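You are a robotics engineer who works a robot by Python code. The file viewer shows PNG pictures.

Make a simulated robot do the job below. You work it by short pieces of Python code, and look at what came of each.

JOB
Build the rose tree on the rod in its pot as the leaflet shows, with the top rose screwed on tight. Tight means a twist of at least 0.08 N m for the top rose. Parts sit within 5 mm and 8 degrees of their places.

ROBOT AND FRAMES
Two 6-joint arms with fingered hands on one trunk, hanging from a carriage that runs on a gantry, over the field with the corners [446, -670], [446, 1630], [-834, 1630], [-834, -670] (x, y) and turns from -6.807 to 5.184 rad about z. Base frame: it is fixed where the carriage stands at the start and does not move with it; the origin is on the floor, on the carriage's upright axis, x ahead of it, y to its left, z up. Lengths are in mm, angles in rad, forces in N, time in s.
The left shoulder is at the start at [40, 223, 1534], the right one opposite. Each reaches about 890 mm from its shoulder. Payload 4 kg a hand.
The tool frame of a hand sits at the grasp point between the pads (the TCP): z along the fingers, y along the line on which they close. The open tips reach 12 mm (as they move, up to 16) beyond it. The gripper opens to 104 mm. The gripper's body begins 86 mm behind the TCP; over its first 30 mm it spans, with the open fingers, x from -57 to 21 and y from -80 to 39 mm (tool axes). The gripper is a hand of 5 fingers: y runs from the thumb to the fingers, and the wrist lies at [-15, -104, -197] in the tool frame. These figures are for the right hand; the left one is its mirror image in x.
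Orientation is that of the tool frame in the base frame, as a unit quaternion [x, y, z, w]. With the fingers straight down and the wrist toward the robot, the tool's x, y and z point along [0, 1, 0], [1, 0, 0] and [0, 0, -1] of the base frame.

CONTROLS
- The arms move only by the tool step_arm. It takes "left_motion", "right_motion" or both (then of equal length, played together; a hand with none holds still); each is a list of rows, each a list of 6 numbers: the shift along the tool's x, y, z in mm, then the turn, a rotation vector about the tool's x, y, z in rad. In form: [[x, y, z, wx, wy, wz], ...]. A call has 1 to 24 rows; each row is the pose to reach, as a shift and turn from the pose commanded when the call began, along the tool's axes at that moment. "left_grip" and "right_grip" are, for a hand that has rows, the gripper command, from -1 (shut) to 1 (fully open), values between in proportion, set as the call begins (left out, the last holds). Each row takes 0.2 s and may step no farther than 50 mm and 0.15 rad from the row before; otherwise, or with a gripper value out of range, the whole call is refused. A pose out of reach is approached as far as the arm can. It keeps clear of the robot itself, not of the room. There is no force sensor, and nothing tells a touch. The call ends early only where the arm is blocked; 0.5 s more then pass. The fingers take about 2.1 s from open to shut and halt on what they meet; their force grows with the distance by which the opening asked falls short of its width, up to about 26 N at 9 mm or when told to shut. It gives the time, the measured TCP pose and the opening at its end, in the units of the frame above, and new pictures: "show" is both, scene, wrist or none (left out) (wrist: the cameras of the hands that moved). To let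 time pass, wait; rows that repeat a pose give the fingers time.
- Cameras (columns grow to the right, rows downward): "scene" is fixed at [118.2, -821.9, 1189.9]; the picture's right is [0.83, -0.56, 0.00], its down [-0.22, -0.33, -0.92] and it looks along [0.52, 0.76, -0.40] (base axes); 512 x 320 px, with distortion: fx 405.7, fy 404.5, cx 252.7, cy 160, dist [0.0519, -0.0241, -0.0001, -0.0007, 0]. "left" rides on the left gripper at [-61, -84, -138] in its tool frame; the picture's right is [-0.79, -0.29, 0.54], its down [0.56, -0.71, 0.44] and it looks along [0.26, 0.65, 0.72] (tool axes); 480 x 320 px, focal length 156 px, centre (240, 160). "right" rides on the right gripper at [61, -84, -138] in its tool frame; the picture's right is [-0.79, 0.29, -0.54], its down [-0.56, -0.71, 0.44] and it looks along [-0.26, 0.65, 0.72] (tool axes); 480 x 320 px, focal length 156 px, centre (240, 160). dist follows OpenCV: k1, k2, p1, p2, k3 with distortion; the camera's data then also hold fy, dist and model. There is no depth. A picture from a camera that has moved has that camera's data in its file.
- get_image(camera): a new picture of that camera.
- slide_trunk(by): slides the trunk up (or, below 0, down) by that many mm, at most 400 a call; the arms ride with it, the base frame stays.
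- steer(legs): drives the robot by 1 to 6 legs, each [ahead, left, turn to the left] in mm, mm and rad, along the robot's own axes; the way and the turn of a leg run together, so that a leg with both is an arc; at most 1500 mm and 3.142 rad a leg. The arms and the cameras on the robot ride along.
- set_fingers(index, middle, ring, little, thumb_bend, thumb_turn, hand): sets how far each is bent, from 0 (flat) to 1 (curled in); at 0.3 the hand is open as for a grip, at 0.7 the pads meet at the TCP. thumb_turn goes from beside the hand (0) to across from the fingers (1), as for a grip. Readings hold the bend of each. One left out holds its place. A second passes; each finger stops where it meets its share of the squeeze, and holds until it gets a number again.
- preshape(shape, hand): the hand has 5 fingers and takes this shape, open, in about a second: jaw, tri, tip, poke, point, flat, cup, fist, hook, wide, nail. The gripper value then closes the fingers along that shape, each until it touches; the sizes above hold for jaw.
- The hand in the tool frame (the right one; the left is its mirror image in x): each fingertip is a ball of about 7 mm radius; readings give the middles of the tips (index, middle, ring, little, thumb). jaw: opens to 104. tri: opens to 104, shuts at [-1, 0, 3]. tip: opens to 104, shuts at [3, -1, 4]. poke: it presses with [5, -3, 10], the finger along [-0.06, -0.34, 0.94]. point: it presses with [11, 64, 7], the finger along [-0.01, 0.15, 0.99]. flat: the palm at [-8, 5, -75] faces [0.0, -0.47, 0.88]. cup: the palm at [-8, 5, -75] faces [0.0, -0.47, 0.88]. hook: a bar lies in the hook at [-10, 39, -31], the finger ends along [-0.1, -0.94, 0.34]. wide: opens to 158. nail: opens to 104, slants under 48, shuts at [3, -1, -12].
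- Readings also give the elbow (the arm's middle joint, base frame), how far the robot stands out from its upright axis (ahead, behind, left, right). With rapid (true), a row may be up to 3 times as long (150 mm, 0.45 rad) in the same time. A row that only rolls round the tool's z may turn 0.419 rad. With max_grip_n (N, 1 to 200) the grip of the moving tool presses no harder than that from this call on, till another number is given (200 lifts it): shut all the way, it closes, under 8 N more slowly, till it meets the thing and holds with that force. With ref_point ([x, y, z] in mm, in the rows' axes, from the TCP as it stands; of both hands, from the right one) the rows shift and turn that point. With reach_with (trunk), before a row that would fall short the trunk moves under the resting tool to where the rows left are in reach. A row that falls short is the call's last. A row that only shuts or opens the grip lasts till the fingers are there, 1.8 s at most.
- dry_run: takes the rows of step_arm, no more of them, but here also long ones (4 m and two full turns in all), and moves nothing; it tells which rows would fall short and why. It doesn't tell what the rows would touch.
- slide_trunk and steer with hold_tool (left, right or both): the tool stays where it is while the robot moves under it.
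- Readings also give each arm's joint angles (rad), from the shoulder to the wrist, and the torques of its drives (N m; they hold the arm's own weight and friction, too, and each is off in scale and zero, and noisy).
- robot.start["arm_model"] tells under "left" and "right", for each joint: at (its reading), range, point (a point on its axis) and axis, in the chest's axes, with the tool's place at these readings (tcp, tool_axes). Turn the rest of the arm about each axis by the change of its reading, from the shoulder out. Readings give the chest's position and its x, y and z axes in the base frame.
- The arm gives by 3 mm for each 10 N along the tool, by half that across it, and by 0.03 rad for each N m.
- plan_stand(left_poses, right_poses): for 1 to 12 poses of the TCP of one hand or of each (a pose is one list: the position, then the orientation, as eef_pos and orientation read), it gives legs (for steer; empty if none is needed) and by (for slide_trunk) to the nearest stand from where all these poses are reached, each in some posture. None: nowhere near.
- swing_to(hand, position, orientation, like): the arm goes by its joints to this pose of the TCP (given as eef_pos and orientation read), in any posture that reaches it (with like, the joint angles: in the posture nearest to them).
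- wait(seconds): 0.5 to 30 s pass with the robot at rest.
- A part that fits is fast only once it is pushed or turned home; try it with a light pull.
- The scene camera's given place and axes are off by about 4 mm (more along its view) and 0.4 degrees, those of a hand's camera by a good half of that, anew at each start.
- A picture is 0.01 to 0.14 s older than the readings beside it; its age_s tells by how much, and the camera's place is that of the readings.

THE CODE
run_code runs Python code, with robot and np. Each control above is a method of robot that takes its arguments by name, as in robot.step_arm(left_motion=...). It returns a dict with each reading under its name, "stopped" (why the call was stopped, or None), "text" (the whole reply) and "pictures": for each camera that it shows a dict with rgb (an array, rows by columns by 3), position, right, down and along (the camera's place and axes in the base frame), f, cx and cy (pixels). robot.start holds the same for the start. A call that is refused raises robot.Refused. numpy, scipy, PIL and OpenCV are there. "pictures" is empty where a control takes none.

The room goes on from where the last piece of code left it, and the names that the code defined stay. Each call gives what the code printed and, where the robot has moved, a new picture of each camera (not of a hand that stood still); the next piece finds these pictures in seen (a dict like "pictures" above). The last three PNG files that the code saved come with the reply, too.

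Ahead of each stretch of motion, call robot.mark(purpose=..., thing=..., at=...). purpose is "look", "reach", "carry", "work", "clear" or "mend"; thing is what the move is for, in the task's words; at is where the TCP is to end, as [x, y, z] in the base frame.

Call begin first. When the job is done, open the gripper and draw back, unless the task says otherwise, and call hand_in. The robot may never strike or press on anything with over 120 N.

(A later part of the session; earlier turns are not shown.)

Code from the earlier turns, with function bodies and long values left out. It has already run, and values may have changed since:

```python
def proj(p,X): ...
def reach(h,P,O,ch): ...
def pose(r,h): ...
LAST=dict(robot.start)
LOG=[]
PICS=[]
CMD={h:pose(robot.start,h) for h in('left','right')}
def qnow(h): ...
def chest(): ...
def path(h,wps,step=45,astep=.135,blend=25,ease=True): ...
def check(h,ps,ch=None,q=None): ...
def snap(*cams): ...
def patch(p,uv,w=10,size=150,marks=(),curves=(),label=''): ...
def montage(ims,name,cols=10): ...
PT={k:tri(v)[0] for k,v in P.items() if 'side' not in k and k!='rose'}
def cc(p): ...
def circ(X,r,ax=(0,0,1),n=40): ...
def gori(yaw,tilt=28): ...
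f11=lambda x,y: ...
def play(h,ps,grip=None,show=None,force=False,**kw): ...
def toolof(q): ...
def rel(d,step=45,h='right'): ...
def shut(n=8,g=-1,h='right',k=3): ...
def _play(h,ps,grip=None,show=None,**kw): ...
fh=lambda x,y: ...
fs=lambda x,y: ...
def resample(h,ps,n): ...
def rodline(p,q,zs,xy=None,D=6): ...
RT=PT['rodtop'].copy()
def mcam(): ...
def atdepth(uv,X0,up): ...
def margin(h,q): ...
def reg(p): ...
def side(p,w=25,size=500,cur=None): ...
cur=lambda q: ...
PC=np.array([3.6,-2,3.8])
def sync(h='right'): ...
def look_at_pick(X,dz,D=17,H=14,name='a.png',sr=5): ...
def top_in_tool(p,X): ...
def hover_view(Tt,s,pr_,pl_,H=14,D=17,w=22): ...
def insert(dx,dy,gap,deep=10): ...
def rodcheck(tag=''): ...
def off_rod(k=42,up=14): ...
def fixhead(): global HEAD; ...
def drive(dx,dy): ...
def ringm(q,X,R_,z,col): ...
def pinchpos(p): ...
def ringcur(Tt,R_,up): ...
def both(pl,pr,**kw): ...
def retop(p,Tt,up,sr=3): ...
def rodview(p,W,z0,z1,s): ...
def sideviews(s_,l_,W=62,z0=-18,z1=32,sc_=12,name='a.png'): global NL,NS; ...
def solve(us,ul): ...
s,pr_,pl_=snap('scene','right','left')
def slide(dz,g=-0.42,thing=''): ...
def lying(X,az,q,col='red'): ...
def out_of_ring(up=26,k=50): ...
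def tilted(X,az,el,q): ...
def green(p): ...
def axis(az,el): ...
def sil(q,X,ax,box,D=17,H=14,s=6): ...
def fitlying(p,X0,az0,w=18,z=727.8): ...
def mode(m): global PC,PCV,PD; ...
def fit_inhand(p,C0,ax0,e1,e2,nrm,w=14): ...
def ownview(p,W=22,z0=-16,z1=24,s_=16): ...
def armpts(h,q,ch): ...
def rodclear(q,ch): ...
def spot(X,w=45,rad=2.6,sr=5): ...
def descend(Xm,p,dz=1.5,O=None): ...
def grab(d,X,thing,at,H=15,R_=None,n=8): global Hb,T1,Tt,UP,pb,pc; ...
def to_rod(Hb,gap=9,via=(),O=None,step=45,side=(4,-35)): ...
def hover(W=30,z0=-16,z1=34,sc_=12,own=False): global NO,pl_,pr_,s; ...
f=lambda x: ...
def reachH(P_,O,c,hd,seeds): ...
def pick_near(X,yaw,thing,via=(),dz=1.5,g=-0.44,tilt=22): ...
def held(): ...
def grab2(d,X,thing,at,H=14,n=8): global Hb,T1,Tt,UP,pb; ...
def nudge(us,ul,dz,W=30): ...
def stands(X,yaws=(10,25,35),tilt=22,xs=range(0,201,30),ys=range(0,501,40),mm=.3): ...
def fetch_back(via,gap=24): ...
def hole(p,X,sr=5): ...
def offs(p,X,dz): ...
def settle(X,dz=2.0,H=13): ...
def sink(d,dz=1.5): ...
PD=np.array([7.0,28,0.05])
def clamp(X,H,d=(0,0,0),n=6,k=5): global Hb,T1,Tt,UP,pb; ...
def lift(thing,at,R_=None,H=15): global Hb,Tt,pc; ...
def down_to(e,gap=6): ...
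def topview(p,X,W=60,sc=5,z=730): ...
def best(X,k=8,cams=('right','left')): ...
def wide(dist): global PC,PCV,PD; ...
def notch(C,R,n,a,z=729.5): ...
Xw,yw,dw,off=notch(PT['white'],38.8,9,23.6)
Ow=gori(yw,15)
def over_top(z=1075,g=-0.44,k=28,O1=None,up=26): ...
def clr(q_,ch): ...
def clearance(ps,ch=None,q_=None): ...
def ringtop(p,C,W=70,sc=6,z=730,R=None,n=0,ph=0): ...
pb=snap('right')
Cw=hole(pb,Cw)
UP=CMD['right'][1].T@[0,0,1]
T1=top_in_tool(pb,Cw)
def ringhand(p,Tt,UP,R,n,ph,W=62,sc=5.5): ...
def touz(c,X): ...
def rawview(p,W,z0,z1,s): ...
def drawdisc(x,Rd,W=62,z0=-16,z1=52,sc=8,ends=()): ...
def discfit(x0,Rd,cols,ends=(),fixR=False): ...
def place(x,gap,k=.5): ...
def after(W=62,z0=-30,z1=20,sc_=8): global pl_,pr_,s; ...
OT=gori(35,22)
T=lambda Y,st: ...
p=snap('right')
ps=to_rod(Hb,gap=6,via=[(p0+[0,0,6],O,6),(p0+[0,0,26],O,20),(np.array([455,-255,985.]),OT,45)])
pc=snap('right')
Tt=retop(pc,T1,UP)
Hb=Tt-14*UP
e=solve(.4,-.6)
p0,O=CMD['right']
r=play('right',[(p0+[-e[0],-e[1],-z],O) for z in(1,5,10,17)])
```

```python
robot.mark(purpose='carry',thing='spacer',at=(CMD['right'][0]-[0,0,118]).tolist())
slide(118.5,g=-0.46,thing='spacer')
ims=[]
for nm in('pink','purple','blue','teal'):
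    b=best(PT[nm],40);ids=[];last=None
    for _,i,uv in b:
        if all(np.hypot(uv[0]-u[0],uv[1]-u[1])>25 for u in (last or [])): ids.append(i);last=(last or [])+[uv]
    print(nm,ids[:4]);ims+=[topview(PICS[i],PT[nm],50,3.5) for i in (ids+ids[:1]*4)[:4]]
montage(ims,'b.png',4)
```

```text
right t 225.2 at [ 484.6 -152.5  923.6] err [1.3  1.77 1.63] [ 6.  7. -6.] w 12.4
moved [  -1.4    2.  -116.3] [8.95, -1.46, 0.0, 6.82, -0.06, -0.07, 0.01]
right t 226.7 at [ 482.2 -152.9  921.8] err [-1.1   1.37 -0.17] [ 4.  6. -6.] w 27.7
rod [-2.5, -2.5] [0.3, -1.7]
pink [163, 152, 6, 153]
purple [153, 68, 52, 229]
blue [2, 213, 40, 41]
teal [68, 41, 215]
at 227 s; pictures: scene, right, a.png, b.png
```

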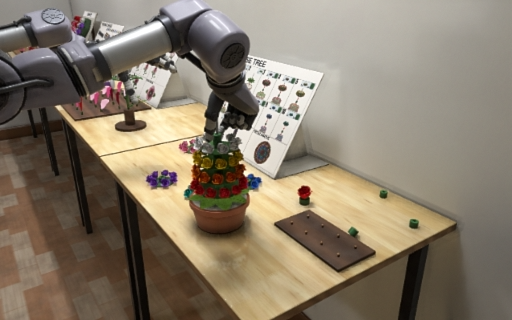

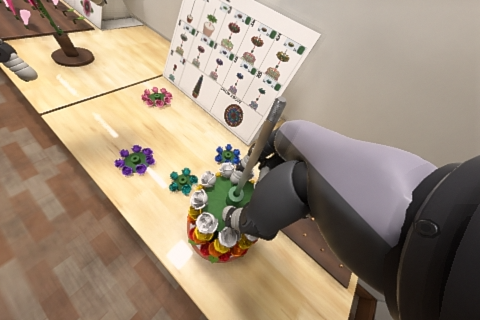

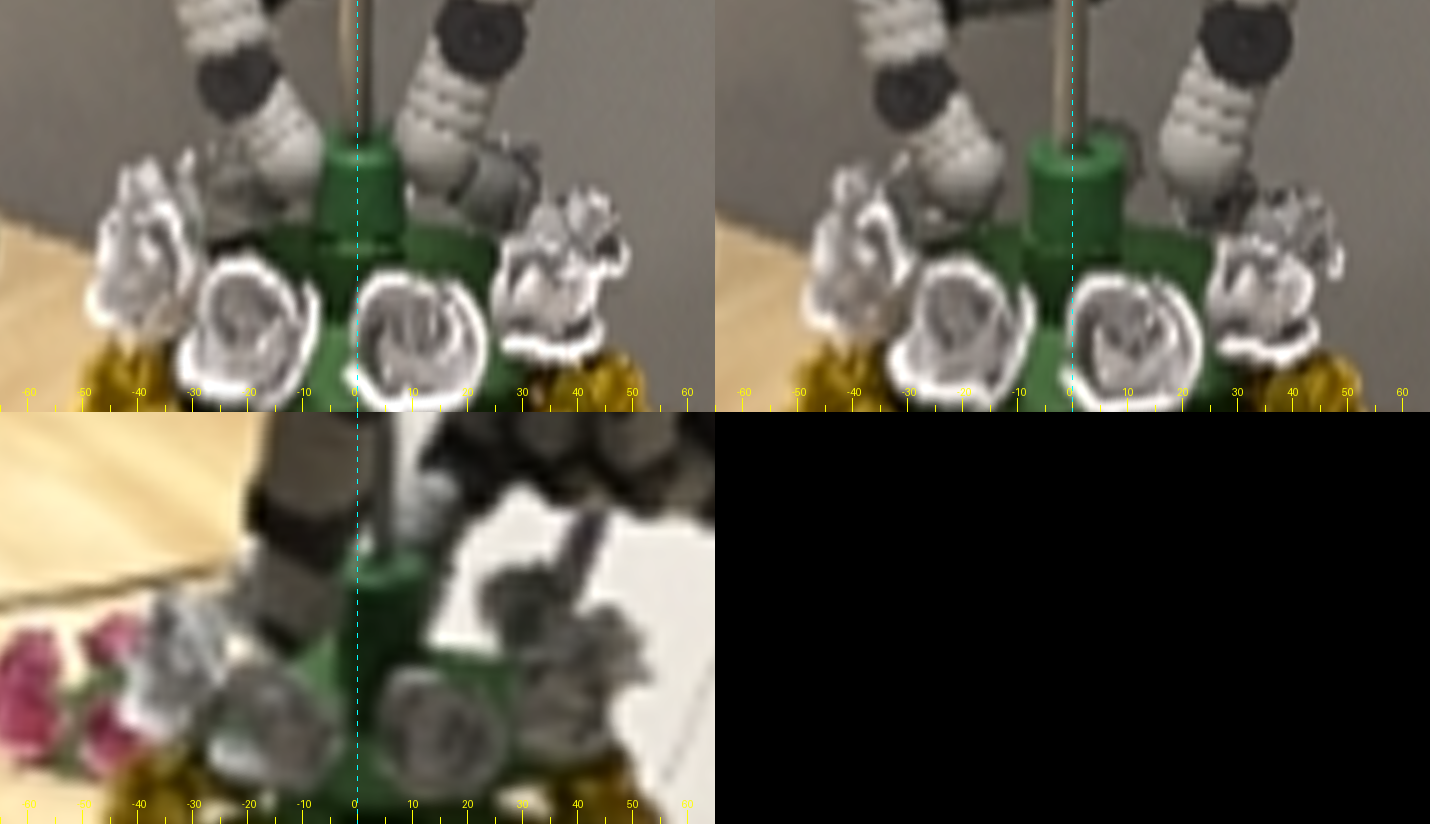

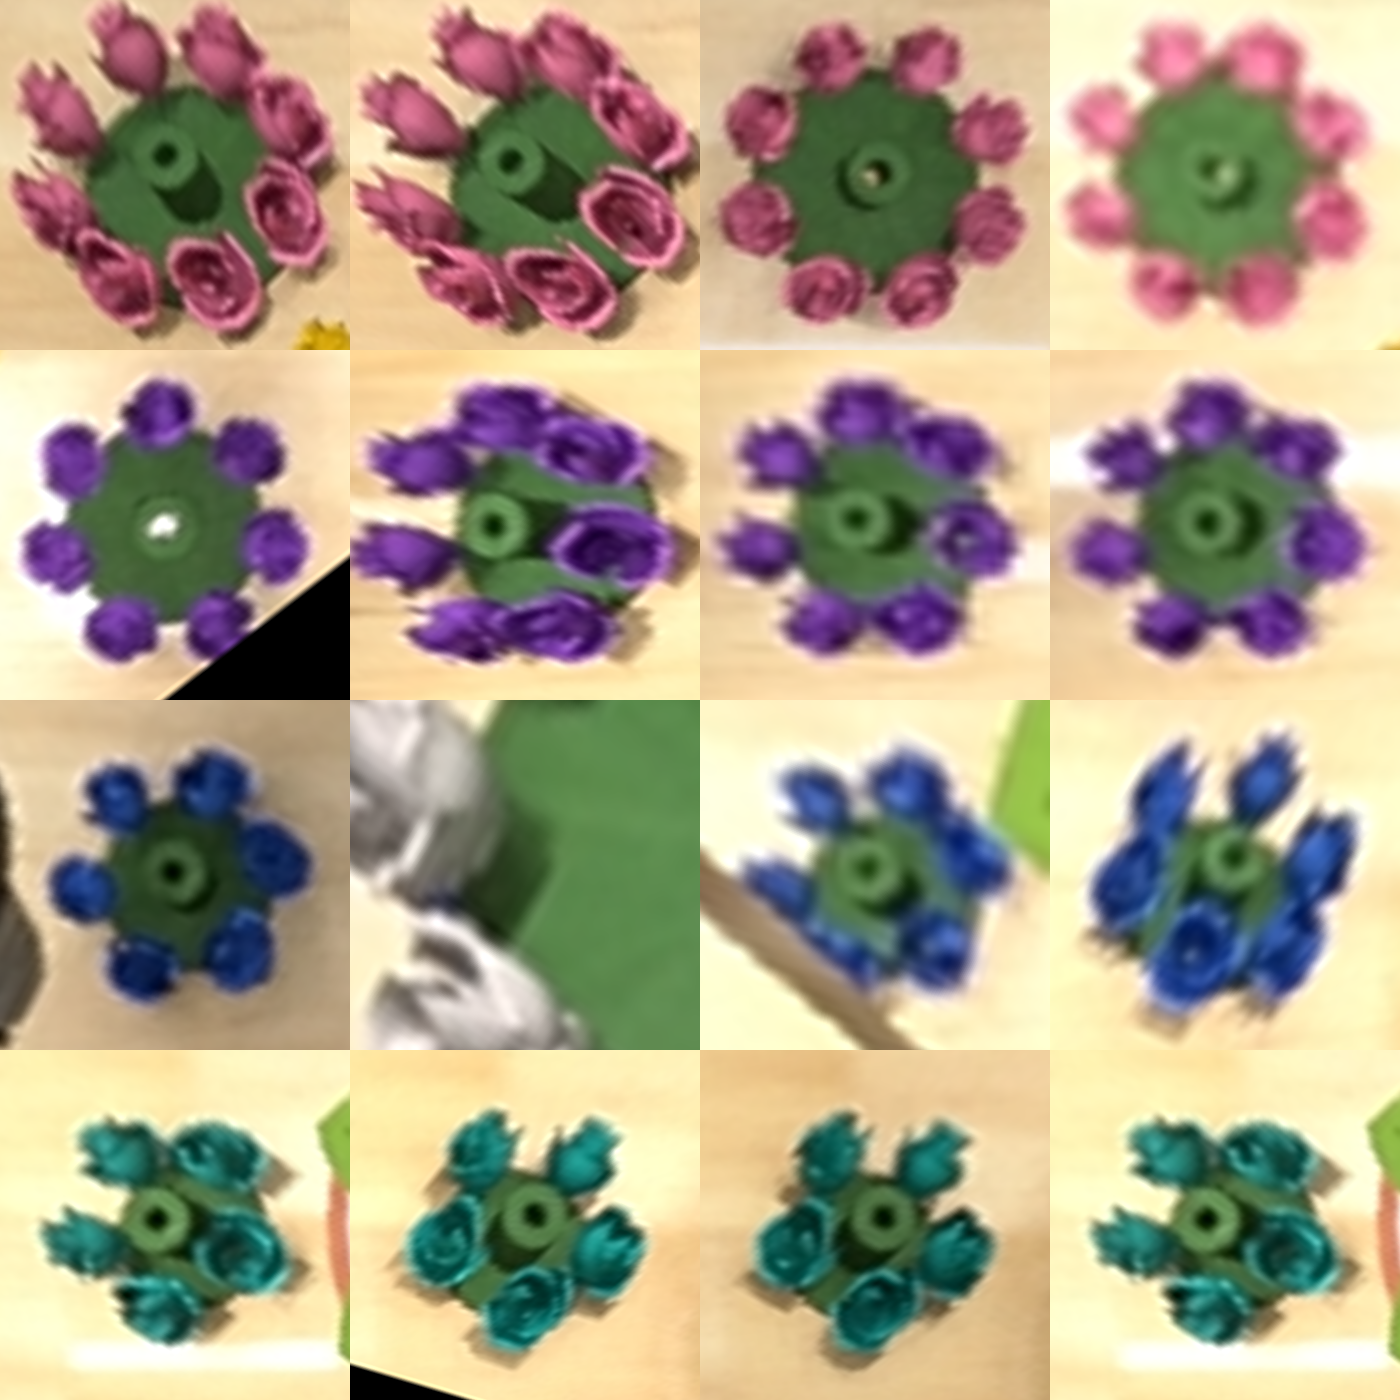

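```python
RG={'pink':(34.8,8,21.5),'purple':(30.8,7,2.7),'blue':(26.8,6,38.7),'teal':(22.8,5,33.3)}
def search(X,O,xs,ys,mm=.2,cl=120,k=6):
    res=[]
    for cx in xs:
        for cy in ys:
            ch=np.array([cx,cy,1409.]);m_,q_=reach('right',X-O@PC,O,ch)
            if m_>mm:
                c=min(clr(q_,ch)[0])
                if c>cl: res.append((round(np.hypot(cx,cy)),cx,cy,round(float(m_),2),c))
    return sorted(res)[:k]
for nm,as_ in(('pink',(-1,44)),('purple',(28.4,-23)),('blue',(8.7,68.7,-51.3)),('teal',(-2.7,-74.7))):
    for a in as_:
        R_,n_,ph=RG[nm];X,y,dd,of=notch(PT[nm],R_,n_,a);wide(dd)
        print(nm,round(y),round(dd),search(X,gori(y,5),range(-60,241,30),range(0,521,40)))
wide(85)
for y in (35,45,55):
    O=gori(y,5);print(y,[round(float(reach('right',RT+[0,0,z]-O@PC,O,chest())[0]),2) for z in(35,17,0,-40)])
mode('tip')
```

```text
pink -1 85 [(484, 60, 480, 0.23, 393), (488, 90, 480, 0.22, 393), (495, 120, 480, 0.21, 393), (523, 60, 520, 0.3, 393), (528, 90, 520, 0.36, 393), (534, 120, 520, 0.36, 393)]
pink 44 85 [(410, 90, 400, 0.22, 334), (418, 120, 400, 0.21, 334), (449, 90, 440, 0.36, 334), (456, 120, 440, 0.35, 334), (465, 150, 440, 0.35, 334), (475, 180, 440, 0.35, 334)]
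purple 41 75 [(240, 0, 240, 0.22, 176), (242, -30, 240, 0.23, 176), (242, 30, 240, 0.21, 176), (247, -60, 240, 0.25, 176), (247, 60, 240, 0.2, 176), (280, 0, 280, 0.39, 176)]
purple -10 75 [(321, -30, 320, 0.21, 272), (326, -60, 320, 0.22, 272), (360, 0, 360, 0.35, 273), (361, -30, 360, 0.35, 272), (361, 30, 360, 0.35, 273), (365, -60, 360, 0.36, 272)]
blue 9 67 []
blue 69 67 []
blue -51 67 [(256, 90, 240, 0.23, 182), (268, 120, 240, 0.21, 183), (294, 90, 280, 0.32, 184), (305, 120, 280, 0.34, 184), (318, 150, 280, 0.33, 184), (332, 90, 320, 0.29, 185)]
teal 15 55 []
teal -57 55 [(280, 0, 280, 0.25, 216), (282, -30, 280, 0.26, 216), (282, 30, 280, 0.24, 216), (286, 60, 280, 0.23, 216), (294, 90, 280, 0.22, 216), (305, 120, 280, 0.21, 216)]
35 [-0.04, -0.03, -0.02, 0.02]
45 [0.09, 0.1, 0.11, 0.13]
55 [0.09, 0.14, 0.18, 0.22]
at 227 s; pictures: none, as the robot has not moved
```

```python
last=None
for r in LOG:
    c=np.array(r['chest position'])
    if last is None or np.linalg.norm(c-last)>15: print(r['time'],c,r['left_eef_pos']);last=c
P_,O_=pose(LAST,'left');print(P_+np.array(LAST['left_fingertips'])@O_.T)
s=snap('scene');q=cc(s)
pp=[p for p in PICS if p['cam']=='right' and p['rd'] and abs(p['rd']['time']-187.4)<.2][0]
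cur=lambda q:[(proj(q,circ([535,575,z],r_)),c) for z,r_,c in((920,50,'red'),(720,45,'cyan'))]
ss=[p for p in PICS if p['cam']=='scene' and p['rd'] and abs(p['rd']['time']-201.8)<.2][0]
montage([patch(ss,(128,100),45,640,curves=cur(cc(ss))),patch(pp,(90,70),60,640,curves=cur(cc(pp)))],'a.png')
```

```text
3.0 [  -0.4    0.6 1533.2] [649.3, 379.8, 1074.1]
5.1 [  -0.7    0.1 1409.5] [650.6, 379.2, 950.3]
66.1 [  -1.3  496.6 1410. ] [465.0, 628.0, 975.6]
76.0 [  -0.2    1.9 1409.5] [461.2, 114.5, 974.7]
115.3 [ 229.7  -18.  1409.5] [694.5, 96.3, 974.5]
122.0 [   3.8    0.2 1408.1] [466.7, 112.7, 974.4]
148.7 [  71.3  297.1 1408.9] [536.2, 407.2, 974.2]
171.7 [   1.8    3.  1409.4] [468.1, 112.0, 973.7]
195.8 [ 277.8  -59.9 1408.9] [743.3, 47.1, 975.4]
206.2 [  -2.2    0.2 1409.5] [461.9, 111.6, 975.4]
[[ 506.84   94.28 1010.06]
 [ 515.85  111.56 1002.61]
 [ 521.32  131.92  997.03]
 [ 519.01  162.33 1000.52]
 [ 414.16  117.26  940.42]]
at 227 s; pictures: a.png
```

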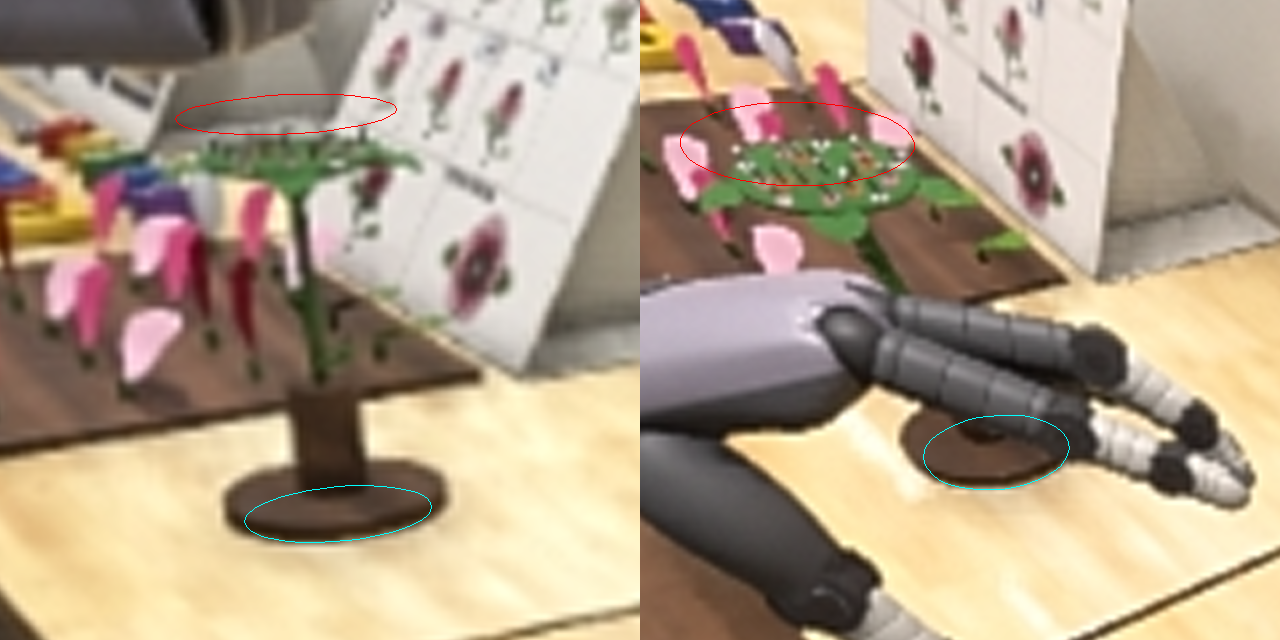

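```python
def ringplan(nm,a,tilt):
    global Xw,yw,dw,off,Ow,Cw,RR
    RR=RG[nm];Xw,yw,dw,off=notch(PT[nm],RR[0],RR[1],a);wide(dw);Ow=gori(yw,tilt);Cw=PT[nm].copy();print(Xw,yw,dw)
    return float(0.85+(dw+16-109.4)/52)
def over_ring(via=(),h=27):
    global p,Cw
    sync();T=lambda Y,st:(np.array(Y)-Ow@PC,Ow,st)
    ps=path('right',list(via)+[T(Xw+[0,0,h+35],45),T(Xw+[0,0,h],28)]);print(check('right',ps)[:2])
    r=play('right',ps);print(r['right_joint torques'],r['chest position'])
    p=snap('right');Cw=hole(p,Cw);print(Cw,pinchpos(p));ringtop(p,Cw,60,7,R=RR[0],n=RR[1],ph=RR[2]).save('a.png')
g=ringplan('pink',44,7)
robot.mark(purpose='reach',thing='pink ring',at=Xw.tolist())
over_top(1072,g=g,O1=Ow,up=16)
ch=chest();drive(110-ch[0],402-ch[1])
over_ring()
```

```text
[625.37 264.91 729.5 ] 44.0 85.43467247926867
right t 228.2 at [ 498.2 -180.7 1073.5] err [ 2.98 -3.07  1.5 ] [ 1.  6. -8.] w 89.5
steer 230.9 [113.1, 407.0, -0.011] [112.7, 408.3, 1409.5] -0.0129 [610.8, 224.4, 1072.1]
(0.23, 0.17)
right t 232.9 at [631.3 263.8 755.2] err [ 0.72  1.17 -4.51] [-1. 10. -4.] w 89.5
[12.6, -1.81, 0.06, 6.71, -0.23, 0.35, 0.0] [113.8, 409.2, 1407.9]
[627.09 265.97 734.5 ] [627.31 266.27 754.2 ]
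at 233 s; pictures: scene, right, left, a.png
```

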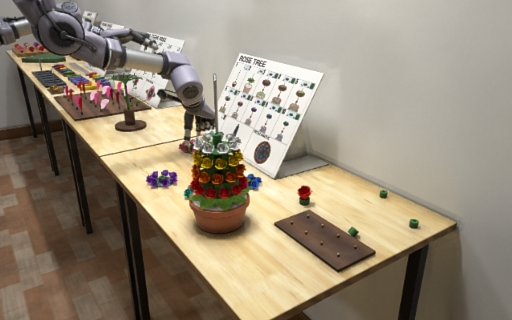

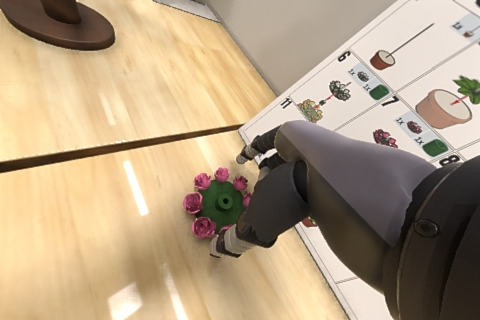

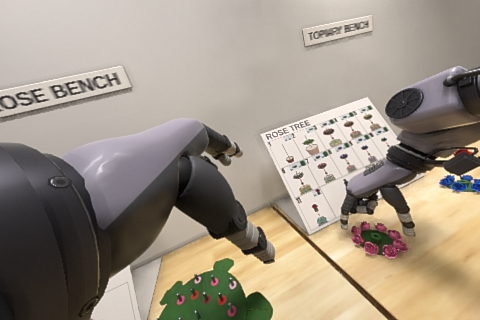

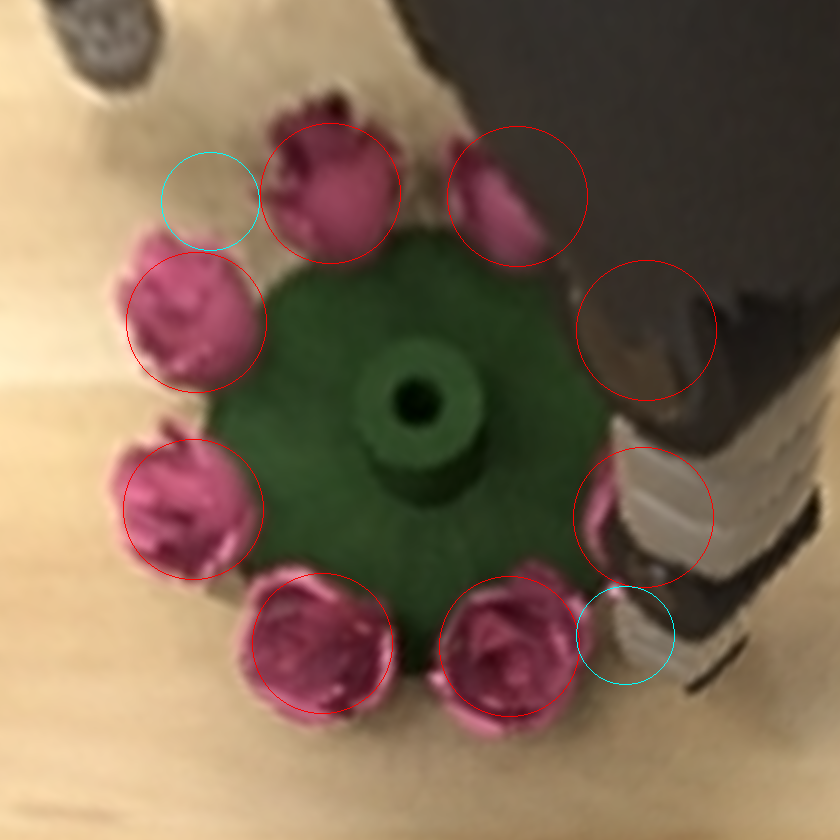

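```python
def ring_err(p):
    a=Ow@PD;a/=np.linalg.norm(a);return np.r_[Cw[:2],729.8]+off-1.2*a-pinchpos(p)
def ring_take(thing,n=6):
    global p,Cw,pb,UP,T1
    d=ring_err(p);p0,O=CMD['right'];r=play('right',path('right',[(p0+[d[0],d[1],-10],O,10),(p0+d+[0,0,.5],O,8)]));print(r['right_joint torques'])
    p=snap('right');C0=Cw;Cw=hole(p,Cw);d=ring_err(p);print('ring moved',Cw-C0,'left to go',d);a=ringtop(p,Cw,60,5.5,R=RR[0],n=RR[1],ph=RR[2]);a.save('a.png')
    assert np.abs(d).max()<3 and np.linalg.norm(Cw-C0)<3
    p0,O=CMD['right'];r=play('right',[(p0+d*.7,O)]*5,grip=-1,max_grip_n=n)
    t=np.array(r['right_fingertips']);print(t[0],t[4],'apart',np.linalg.norm(t[0]-t[4]).round(1),'expected',round(dw,1),r['right_joint torques'])
    pb=snap('right');C0=Cw;Cw=hole(pb,Cw);print('ring moved',Cw-C0,pinchpos(pb));UP=CMD['right'][1].T@[0,0,1];T1=top_in_tool(pb,Cw);print(T1)
    montage([a,ringtop(pb,Cw,60,5.5,R=RR[0],n=RR[1],ph=RR[2])],'a.png')
def ring_lift(thing):
    global pc,Tt,Hb
    robot.mark(purpose='carry',thing=thing,at=(RT+[0,0,20]).tolist())
    p0,O=CMD['right'];r=play('right',[(p0+[0,0,z],O) for z in(5,13,26)]);pc=snap('right');held();Tt=retop(pc,T1,UP);Hb=Tt-15*UP;print(Tt,Tt-T1)
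    montage([ringhand(x,T1,UP,RR[0],RR[1],RR[2]-yw,55,6) for x in(pb,pc)],'a.png')
ring_take('pink ring')
```

```text
right t 233.9 at [627.5 261.7 734.8] err [-2.    0.21 -1.01] [-1. 10. -4.] w 89.5
[13.13, -1.08, 0.07, 6.18, -0.23, 0.12, 0.05]
ring moved [ 0.75 -1.05  0.  ] left to go [ 2.26  1.69 -3.4 ]
Traceback (most recent call last):
  File "code149", line 17, in <module>
    ring_take('pink ring')
    ~~~~~~~~~^^^^^^^^^^^^^
  File "code149", line 7, in ring_take
    assert np.abs(d).max()<3 and np.linalg.norm(Cw-C0)<3
           ^^^^^^^^^^^^^^^^^^^^^^^^^^^^^^^^^^^^^^^^^^^^^
AssertionError
at 234 s; pictures: scene, right, a.png
```

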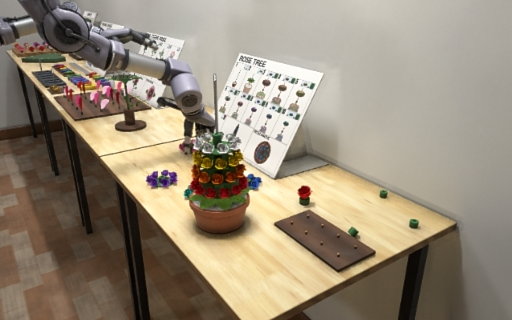

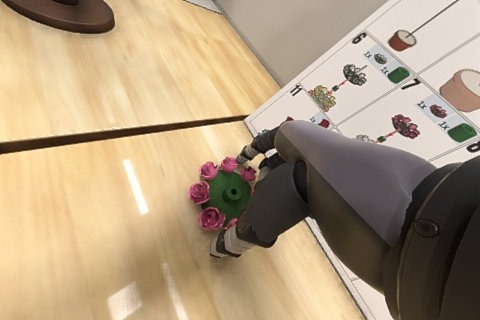

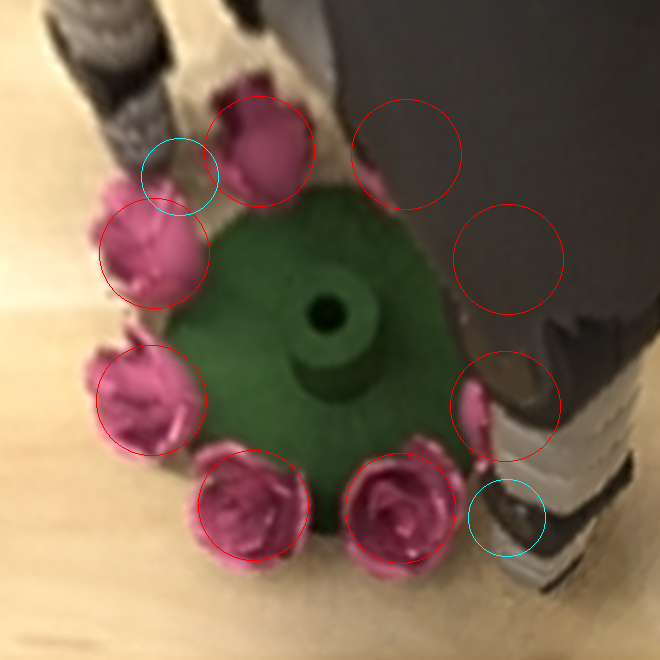

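```python
def ring_close(d,n=6):
    global Cw,pb,UP,T1
    p0,O=CMD['right'];r=play('right',[(p0+d,O)]*5,grip=-1,max_grip_n=n)
    t=np.array(r['right_fingertips']);print(t[0],t[4],'apart',np.linalg.norm(t[0]-t[4]).round(1),'expected',round(dw,1),r['right_joint torques'])
    pb=snap('right');C0=Cw;Cw=hole(pb,Cw);print('ring moved',Cw-C0,pinchpos(pb));UP=CMD['right'][1].T@[0,0,1];T1=top_in_tool(pb,Cw);print(T1)
    ringtop(pb,Cw,60,5.5,R=RR[0],n=RR[1],ph=RR[2]).save('a.png')
ring_close(ring_err(p)*.85)
```

```text
right t 235.3 at [628.3 264.1 733.7] err [-3.12  1.17  0.78] [-1. 10. -4.] w 70.5
[ 9.1 42.7  4.3] [  0.4 -42.1   3.1] apart 85.3 expected 85.4 [13.37, -1.09, -0.05, 6.19, -0.13, 0.21, 0.02]
ring moved [0.66 2.42 0.  ] [624.53 265.01 731.52]
[2.73 3.37 0.03]
at 235 s; pictures: scene, right, a.png
```

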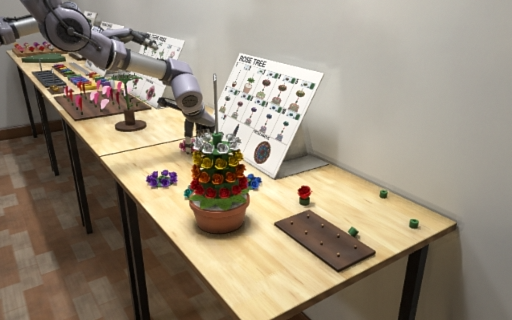

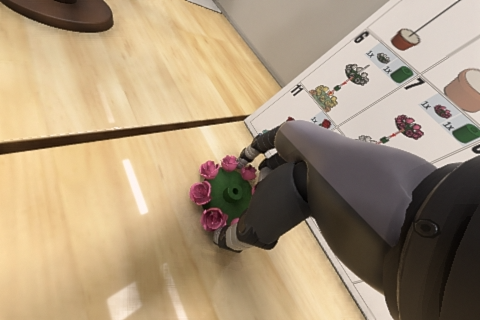

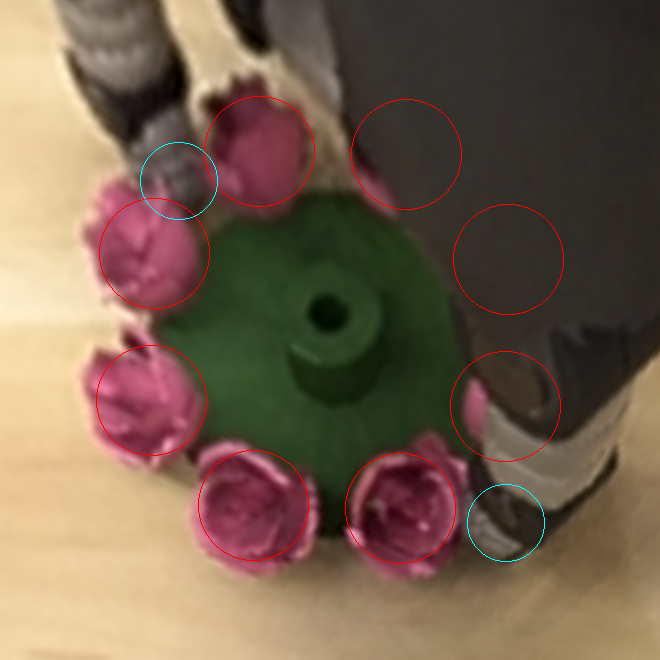

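```python
ring_lift('pink ring')
```

```text
right t 236.5 at [630.1 264.8 759.6] err [-1.32  1.87  0.68] [-1. 10. -4.] w 68.9
tips apart 82.9
[2.73 3.37 0.03] [ 0. -0.  0.]
at 237 s; pictures: scene, right, a.png
```

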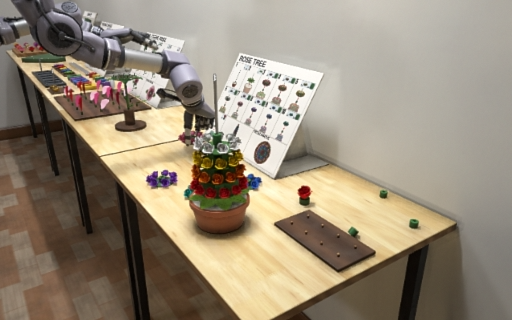

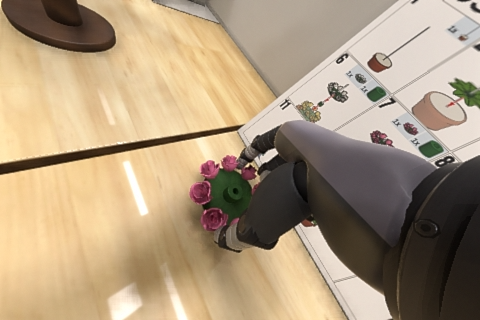

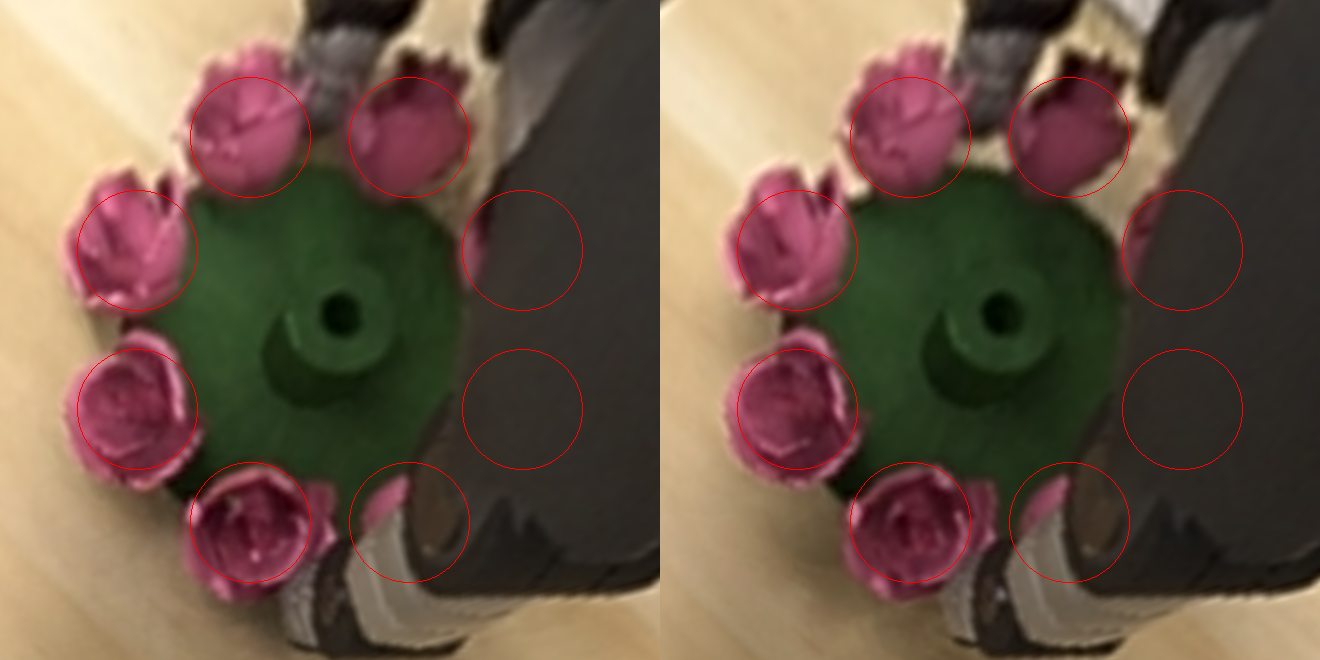

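```python
OT=gori(50,7);RB=np.array([1.5,.5,0])
p0,O=CMD['right'];via=[(p0+[-8,0,45],O,40)]
e=fetch_back(via,gap=22)
hover(62,-16,52,8)
```

```text
right t 238.6 at [ 600.8  252.9 1075.5] err [2.62 0.38 0.29] [ 2.  5. -9.] w 68.3
tips apart 82.4
steer 241.5 [-3.9, -10.9, -0.027] [-4.2, -11.8, 1409.2] -0.0264 [479.7, -175.0, 1075.4]
tips apart 82.4
hole - tip [ -3.22 -18.28  22.02]
own [ -3.26 -18.88  21.84]
reading [ -3.18 -17.67  22.2 ]
centre px 496 px/mm 8 tip row 416
at 242 s; pictures: scene, right, left, a.png
```

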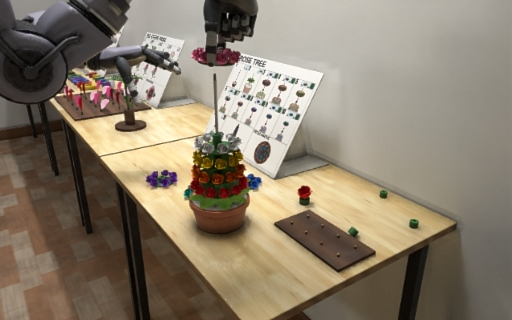

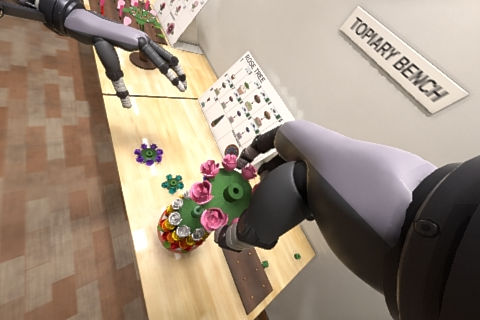

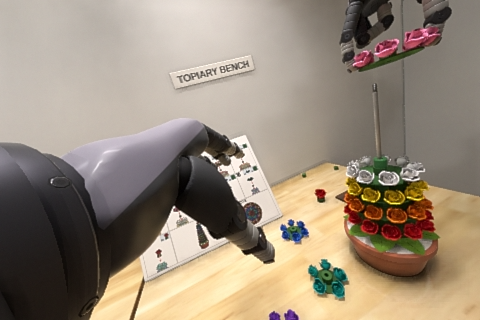

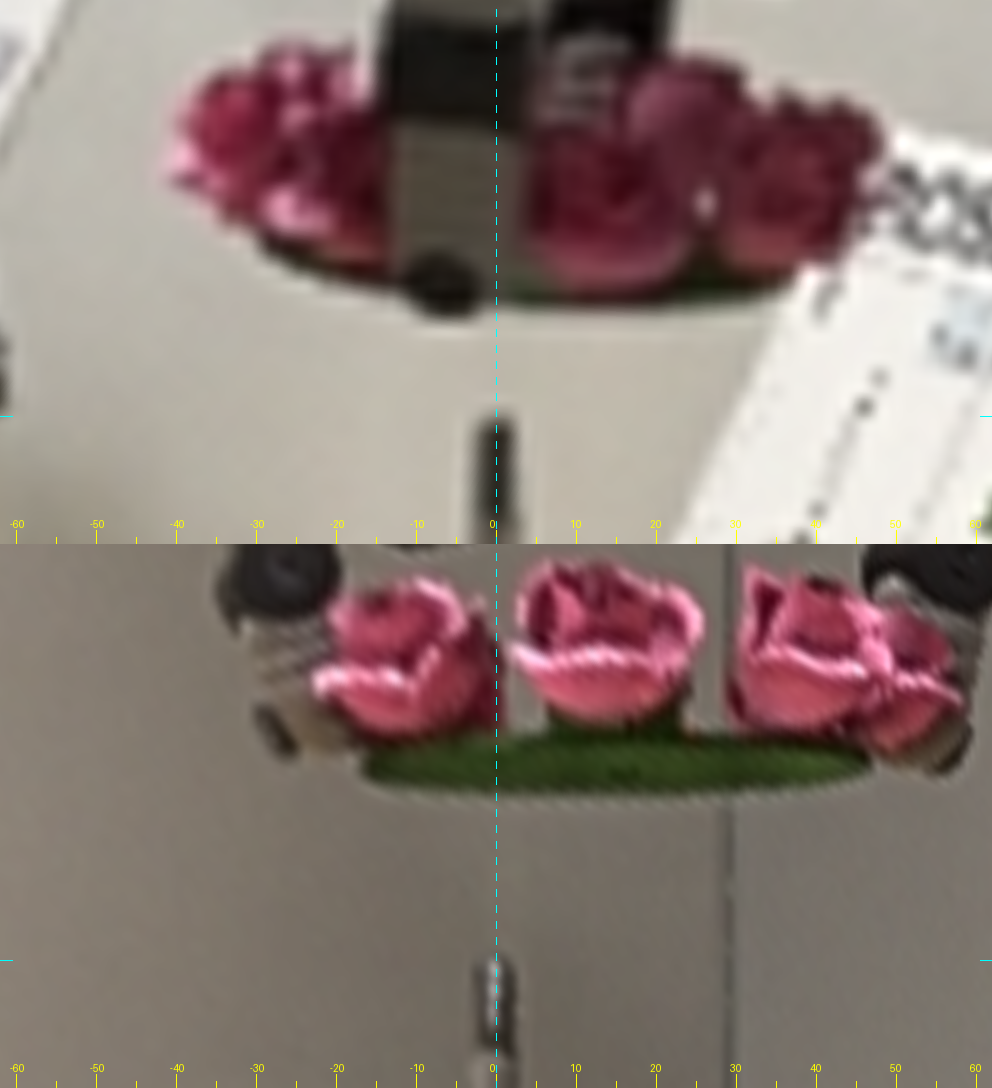

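```python
x=discfit(np.array([-5.5,-19,23,.02,-.03]),33.6,[list(range(-27,-13,2))+list(range(0,35,2)),list(range(-13,45,2))],[(1,-1,-16.9),(1,1,47.0),(0,-1,-30.3)])
p0,O=CMD['right'];print(qnow('right'));clearance([(p0-x[:3]+[0,0,z],O) for z in(6,-15,-50)])
```

```text
centre [ -5.98 -19.9   23.57] tilt deg [ 2.06 -2.65] R 33.53 sd [0.32 0.45 0.12 0.   0.   0.25] rms 0.51
[ 0.34 -0.1   2.02  0.43 -1.91 -0.47]
[ 486. -155. 1058.] 0.01 [322, 217] [168.0, -177.0, 1098.0]
[ 486. -155. 1037.] 0.03 [330, 207] [159.0, -179.0, 1094.0]
[ 486. -155. 1002.] 0.05 [343, 187] [145.0, -182.0, 1088.0]
at 242 s; pictures: a.png
```

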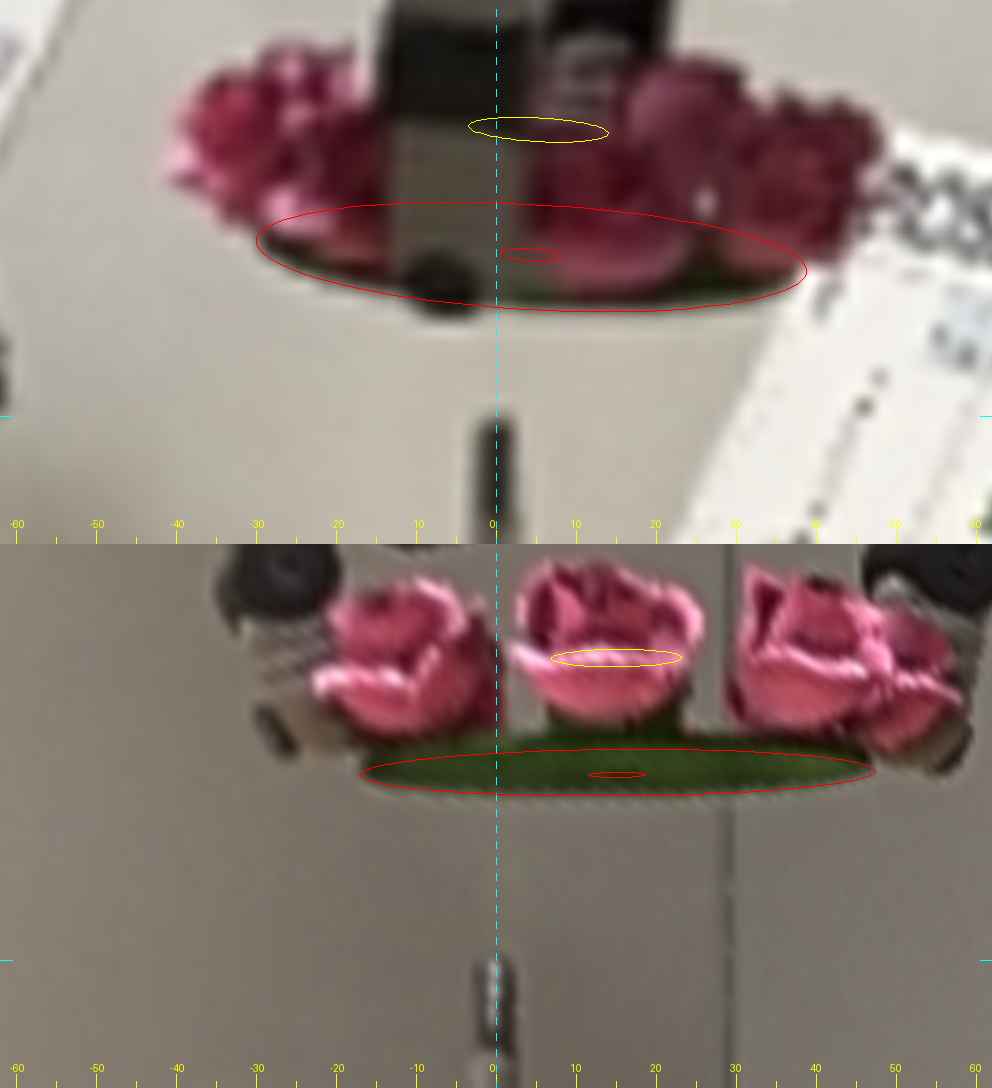

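```python
P0,O0_=toolof(cc(pr_));R0=pose(LAST,'right');h0=P0+O0_@Hb;h1=R0[0]+R0[1]@Hb
drive(6,23);p=snap('right');Pe,Oe=toolof(cc(p));R1=pose(LAST,'right');mv=((Pe+Oe@Hb-h0)+(R1[0]+R1[1]@Hb-h1))/2;print(mv)
hover(62,-16,52,8)
x=discfit(np.r_[x[:3]+mv,x[3:5]],33.6,[list(range(-30,-19,2))+list(range(-2,30,2)),list(range(-30,29,2))],fixR=True)
```

```text
steer 242.6 [-1.1, 12.1, -0.024] [1.7, 12.1, 1409.8] -0.0264 [486.4, -150.6, 1075.6]
[ 6.61 23.15  0.52]
own [ 3.26  3.02 22.67]
reading [ 3.52  6.73 22.4 ]
centre px 496 px/mm 8 tip row 416
centre [ 0.03  5.1  23.66] tilt deg [ 2.5  -3.75] R 33.6 sd [1.49 0.9  0.22 0.01 0.01 1.  ] rms 0.5
at 243 s; pictures: scene, right, left, a.png
```

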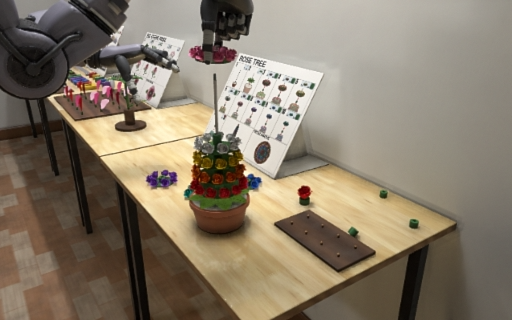

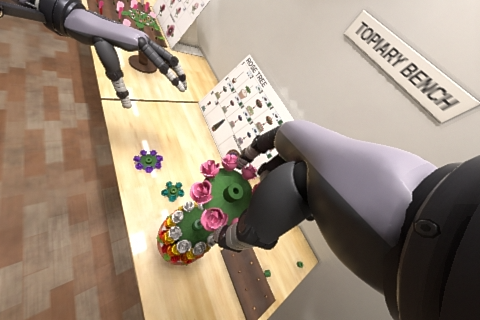

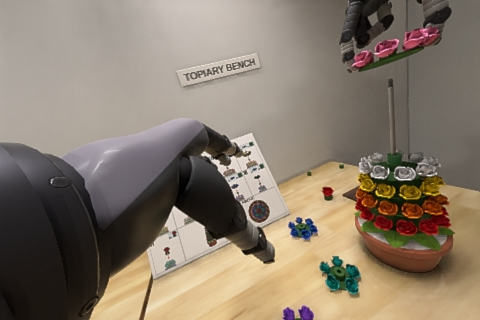

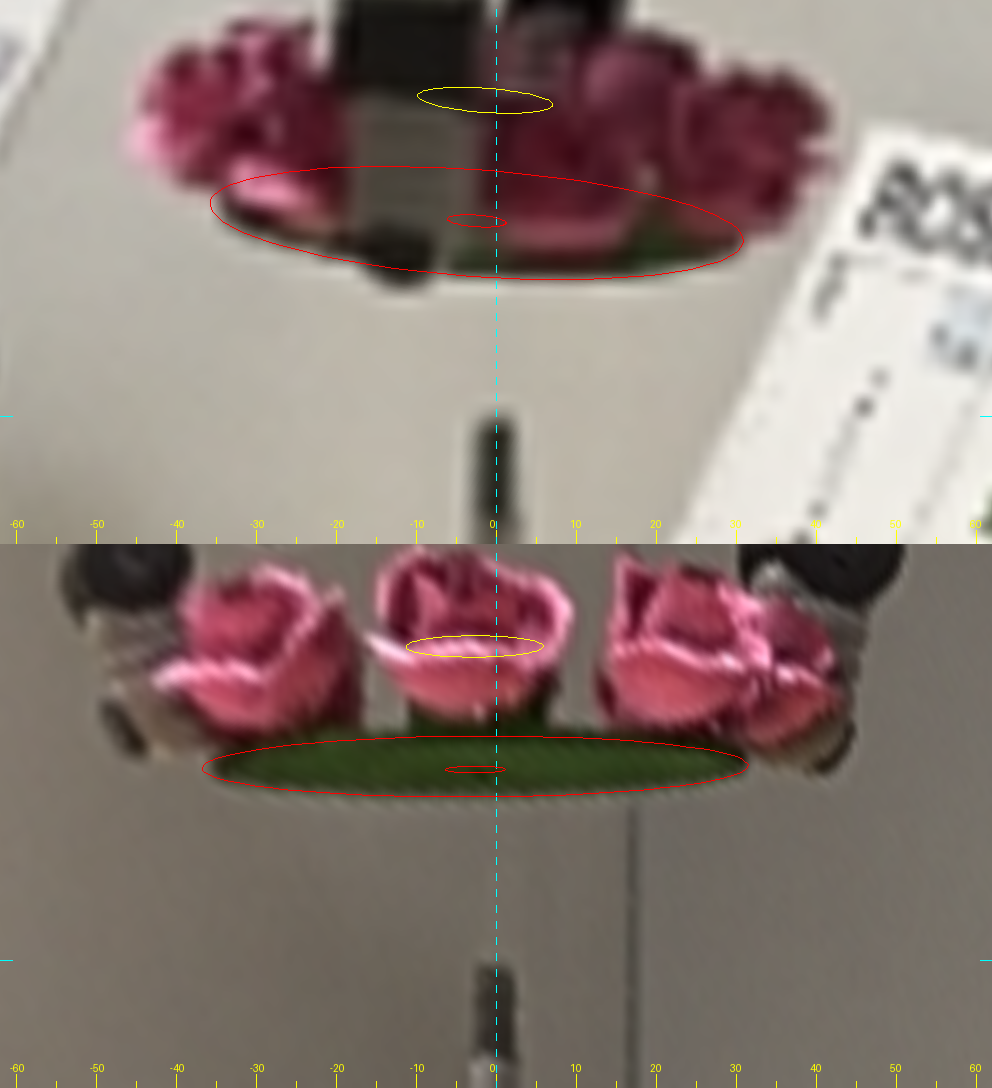

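```python
x=np.array([.2,3.7,23.6,np.radians(2.2),np.radians(-3.1)])
place(x,6,k=.8);hover(62,-16,40,8);print(LAST['right_joint torques'])
x=discfit(np.array([.1,.1,6,x[3]*.2,x[4]*.2]),33.6,[list(range(-30,-19,2))+list(range(6,31,2)),list(range(-30,-4,2))+list(range(6,31,2))],fixR=True)
```

```text
right t 243.5 at [ 484.7 -155.  1057.6] err [-1.05 -1.34 -0.55] [ 5.  4. -8.] w 68.3
own [3.43 1.09 3.87]
reading [2.31 1.69 4.26]
centre px 496 px/mm 8 tip row 320
[11.56, -1.78, 0.07, 6.01, -0.18, 0.54, -0.03]
centre [-0.5   1.63  5.47] tilt deg [ 0.71 -0.85] R 33.6 sd [0.59 1.59 0.19 0.   0.01 1.  ] rms 2.2
at 243 s; pictures: scene, right, a.png
```

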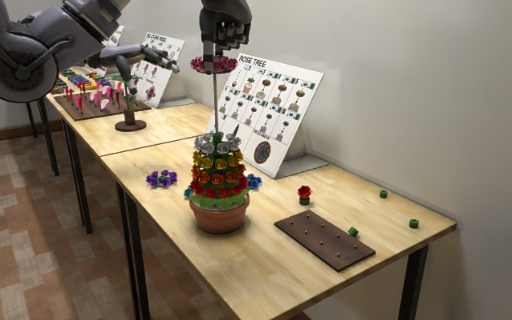

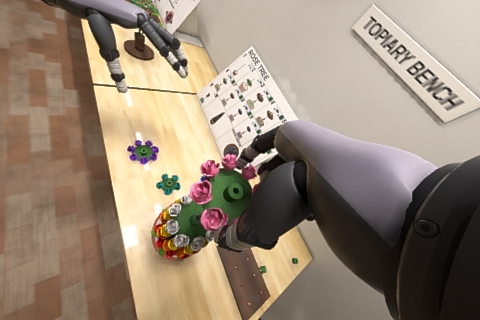

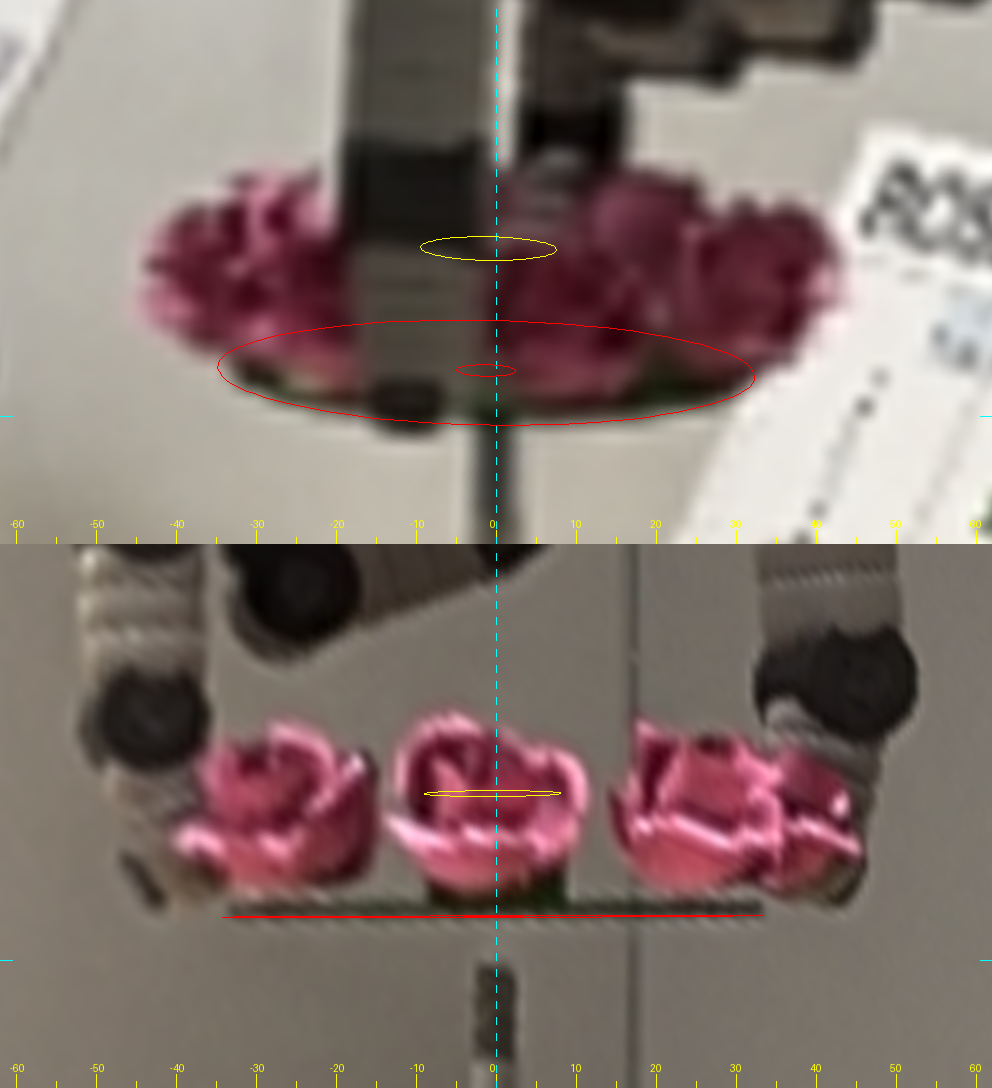

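```python
e=solve(-.4,.25);print(e)
insert(-e[0],-e[1],5.5,deep=14);after()
```

```text
[-0.37  0.15]
right t 245.0 at [ 485.2 -155.4 1039. ] err [-0.92 -1.59  0.35] [ 4.  6. -8.] w 68.2
[12.08, -1.85, -0.08, 6.07, -0.21, 0.55, -0.01]
centre px 496 px/mm 8 tip row 160
at 245 s; pictures: scene, right, a.png, b.png
```

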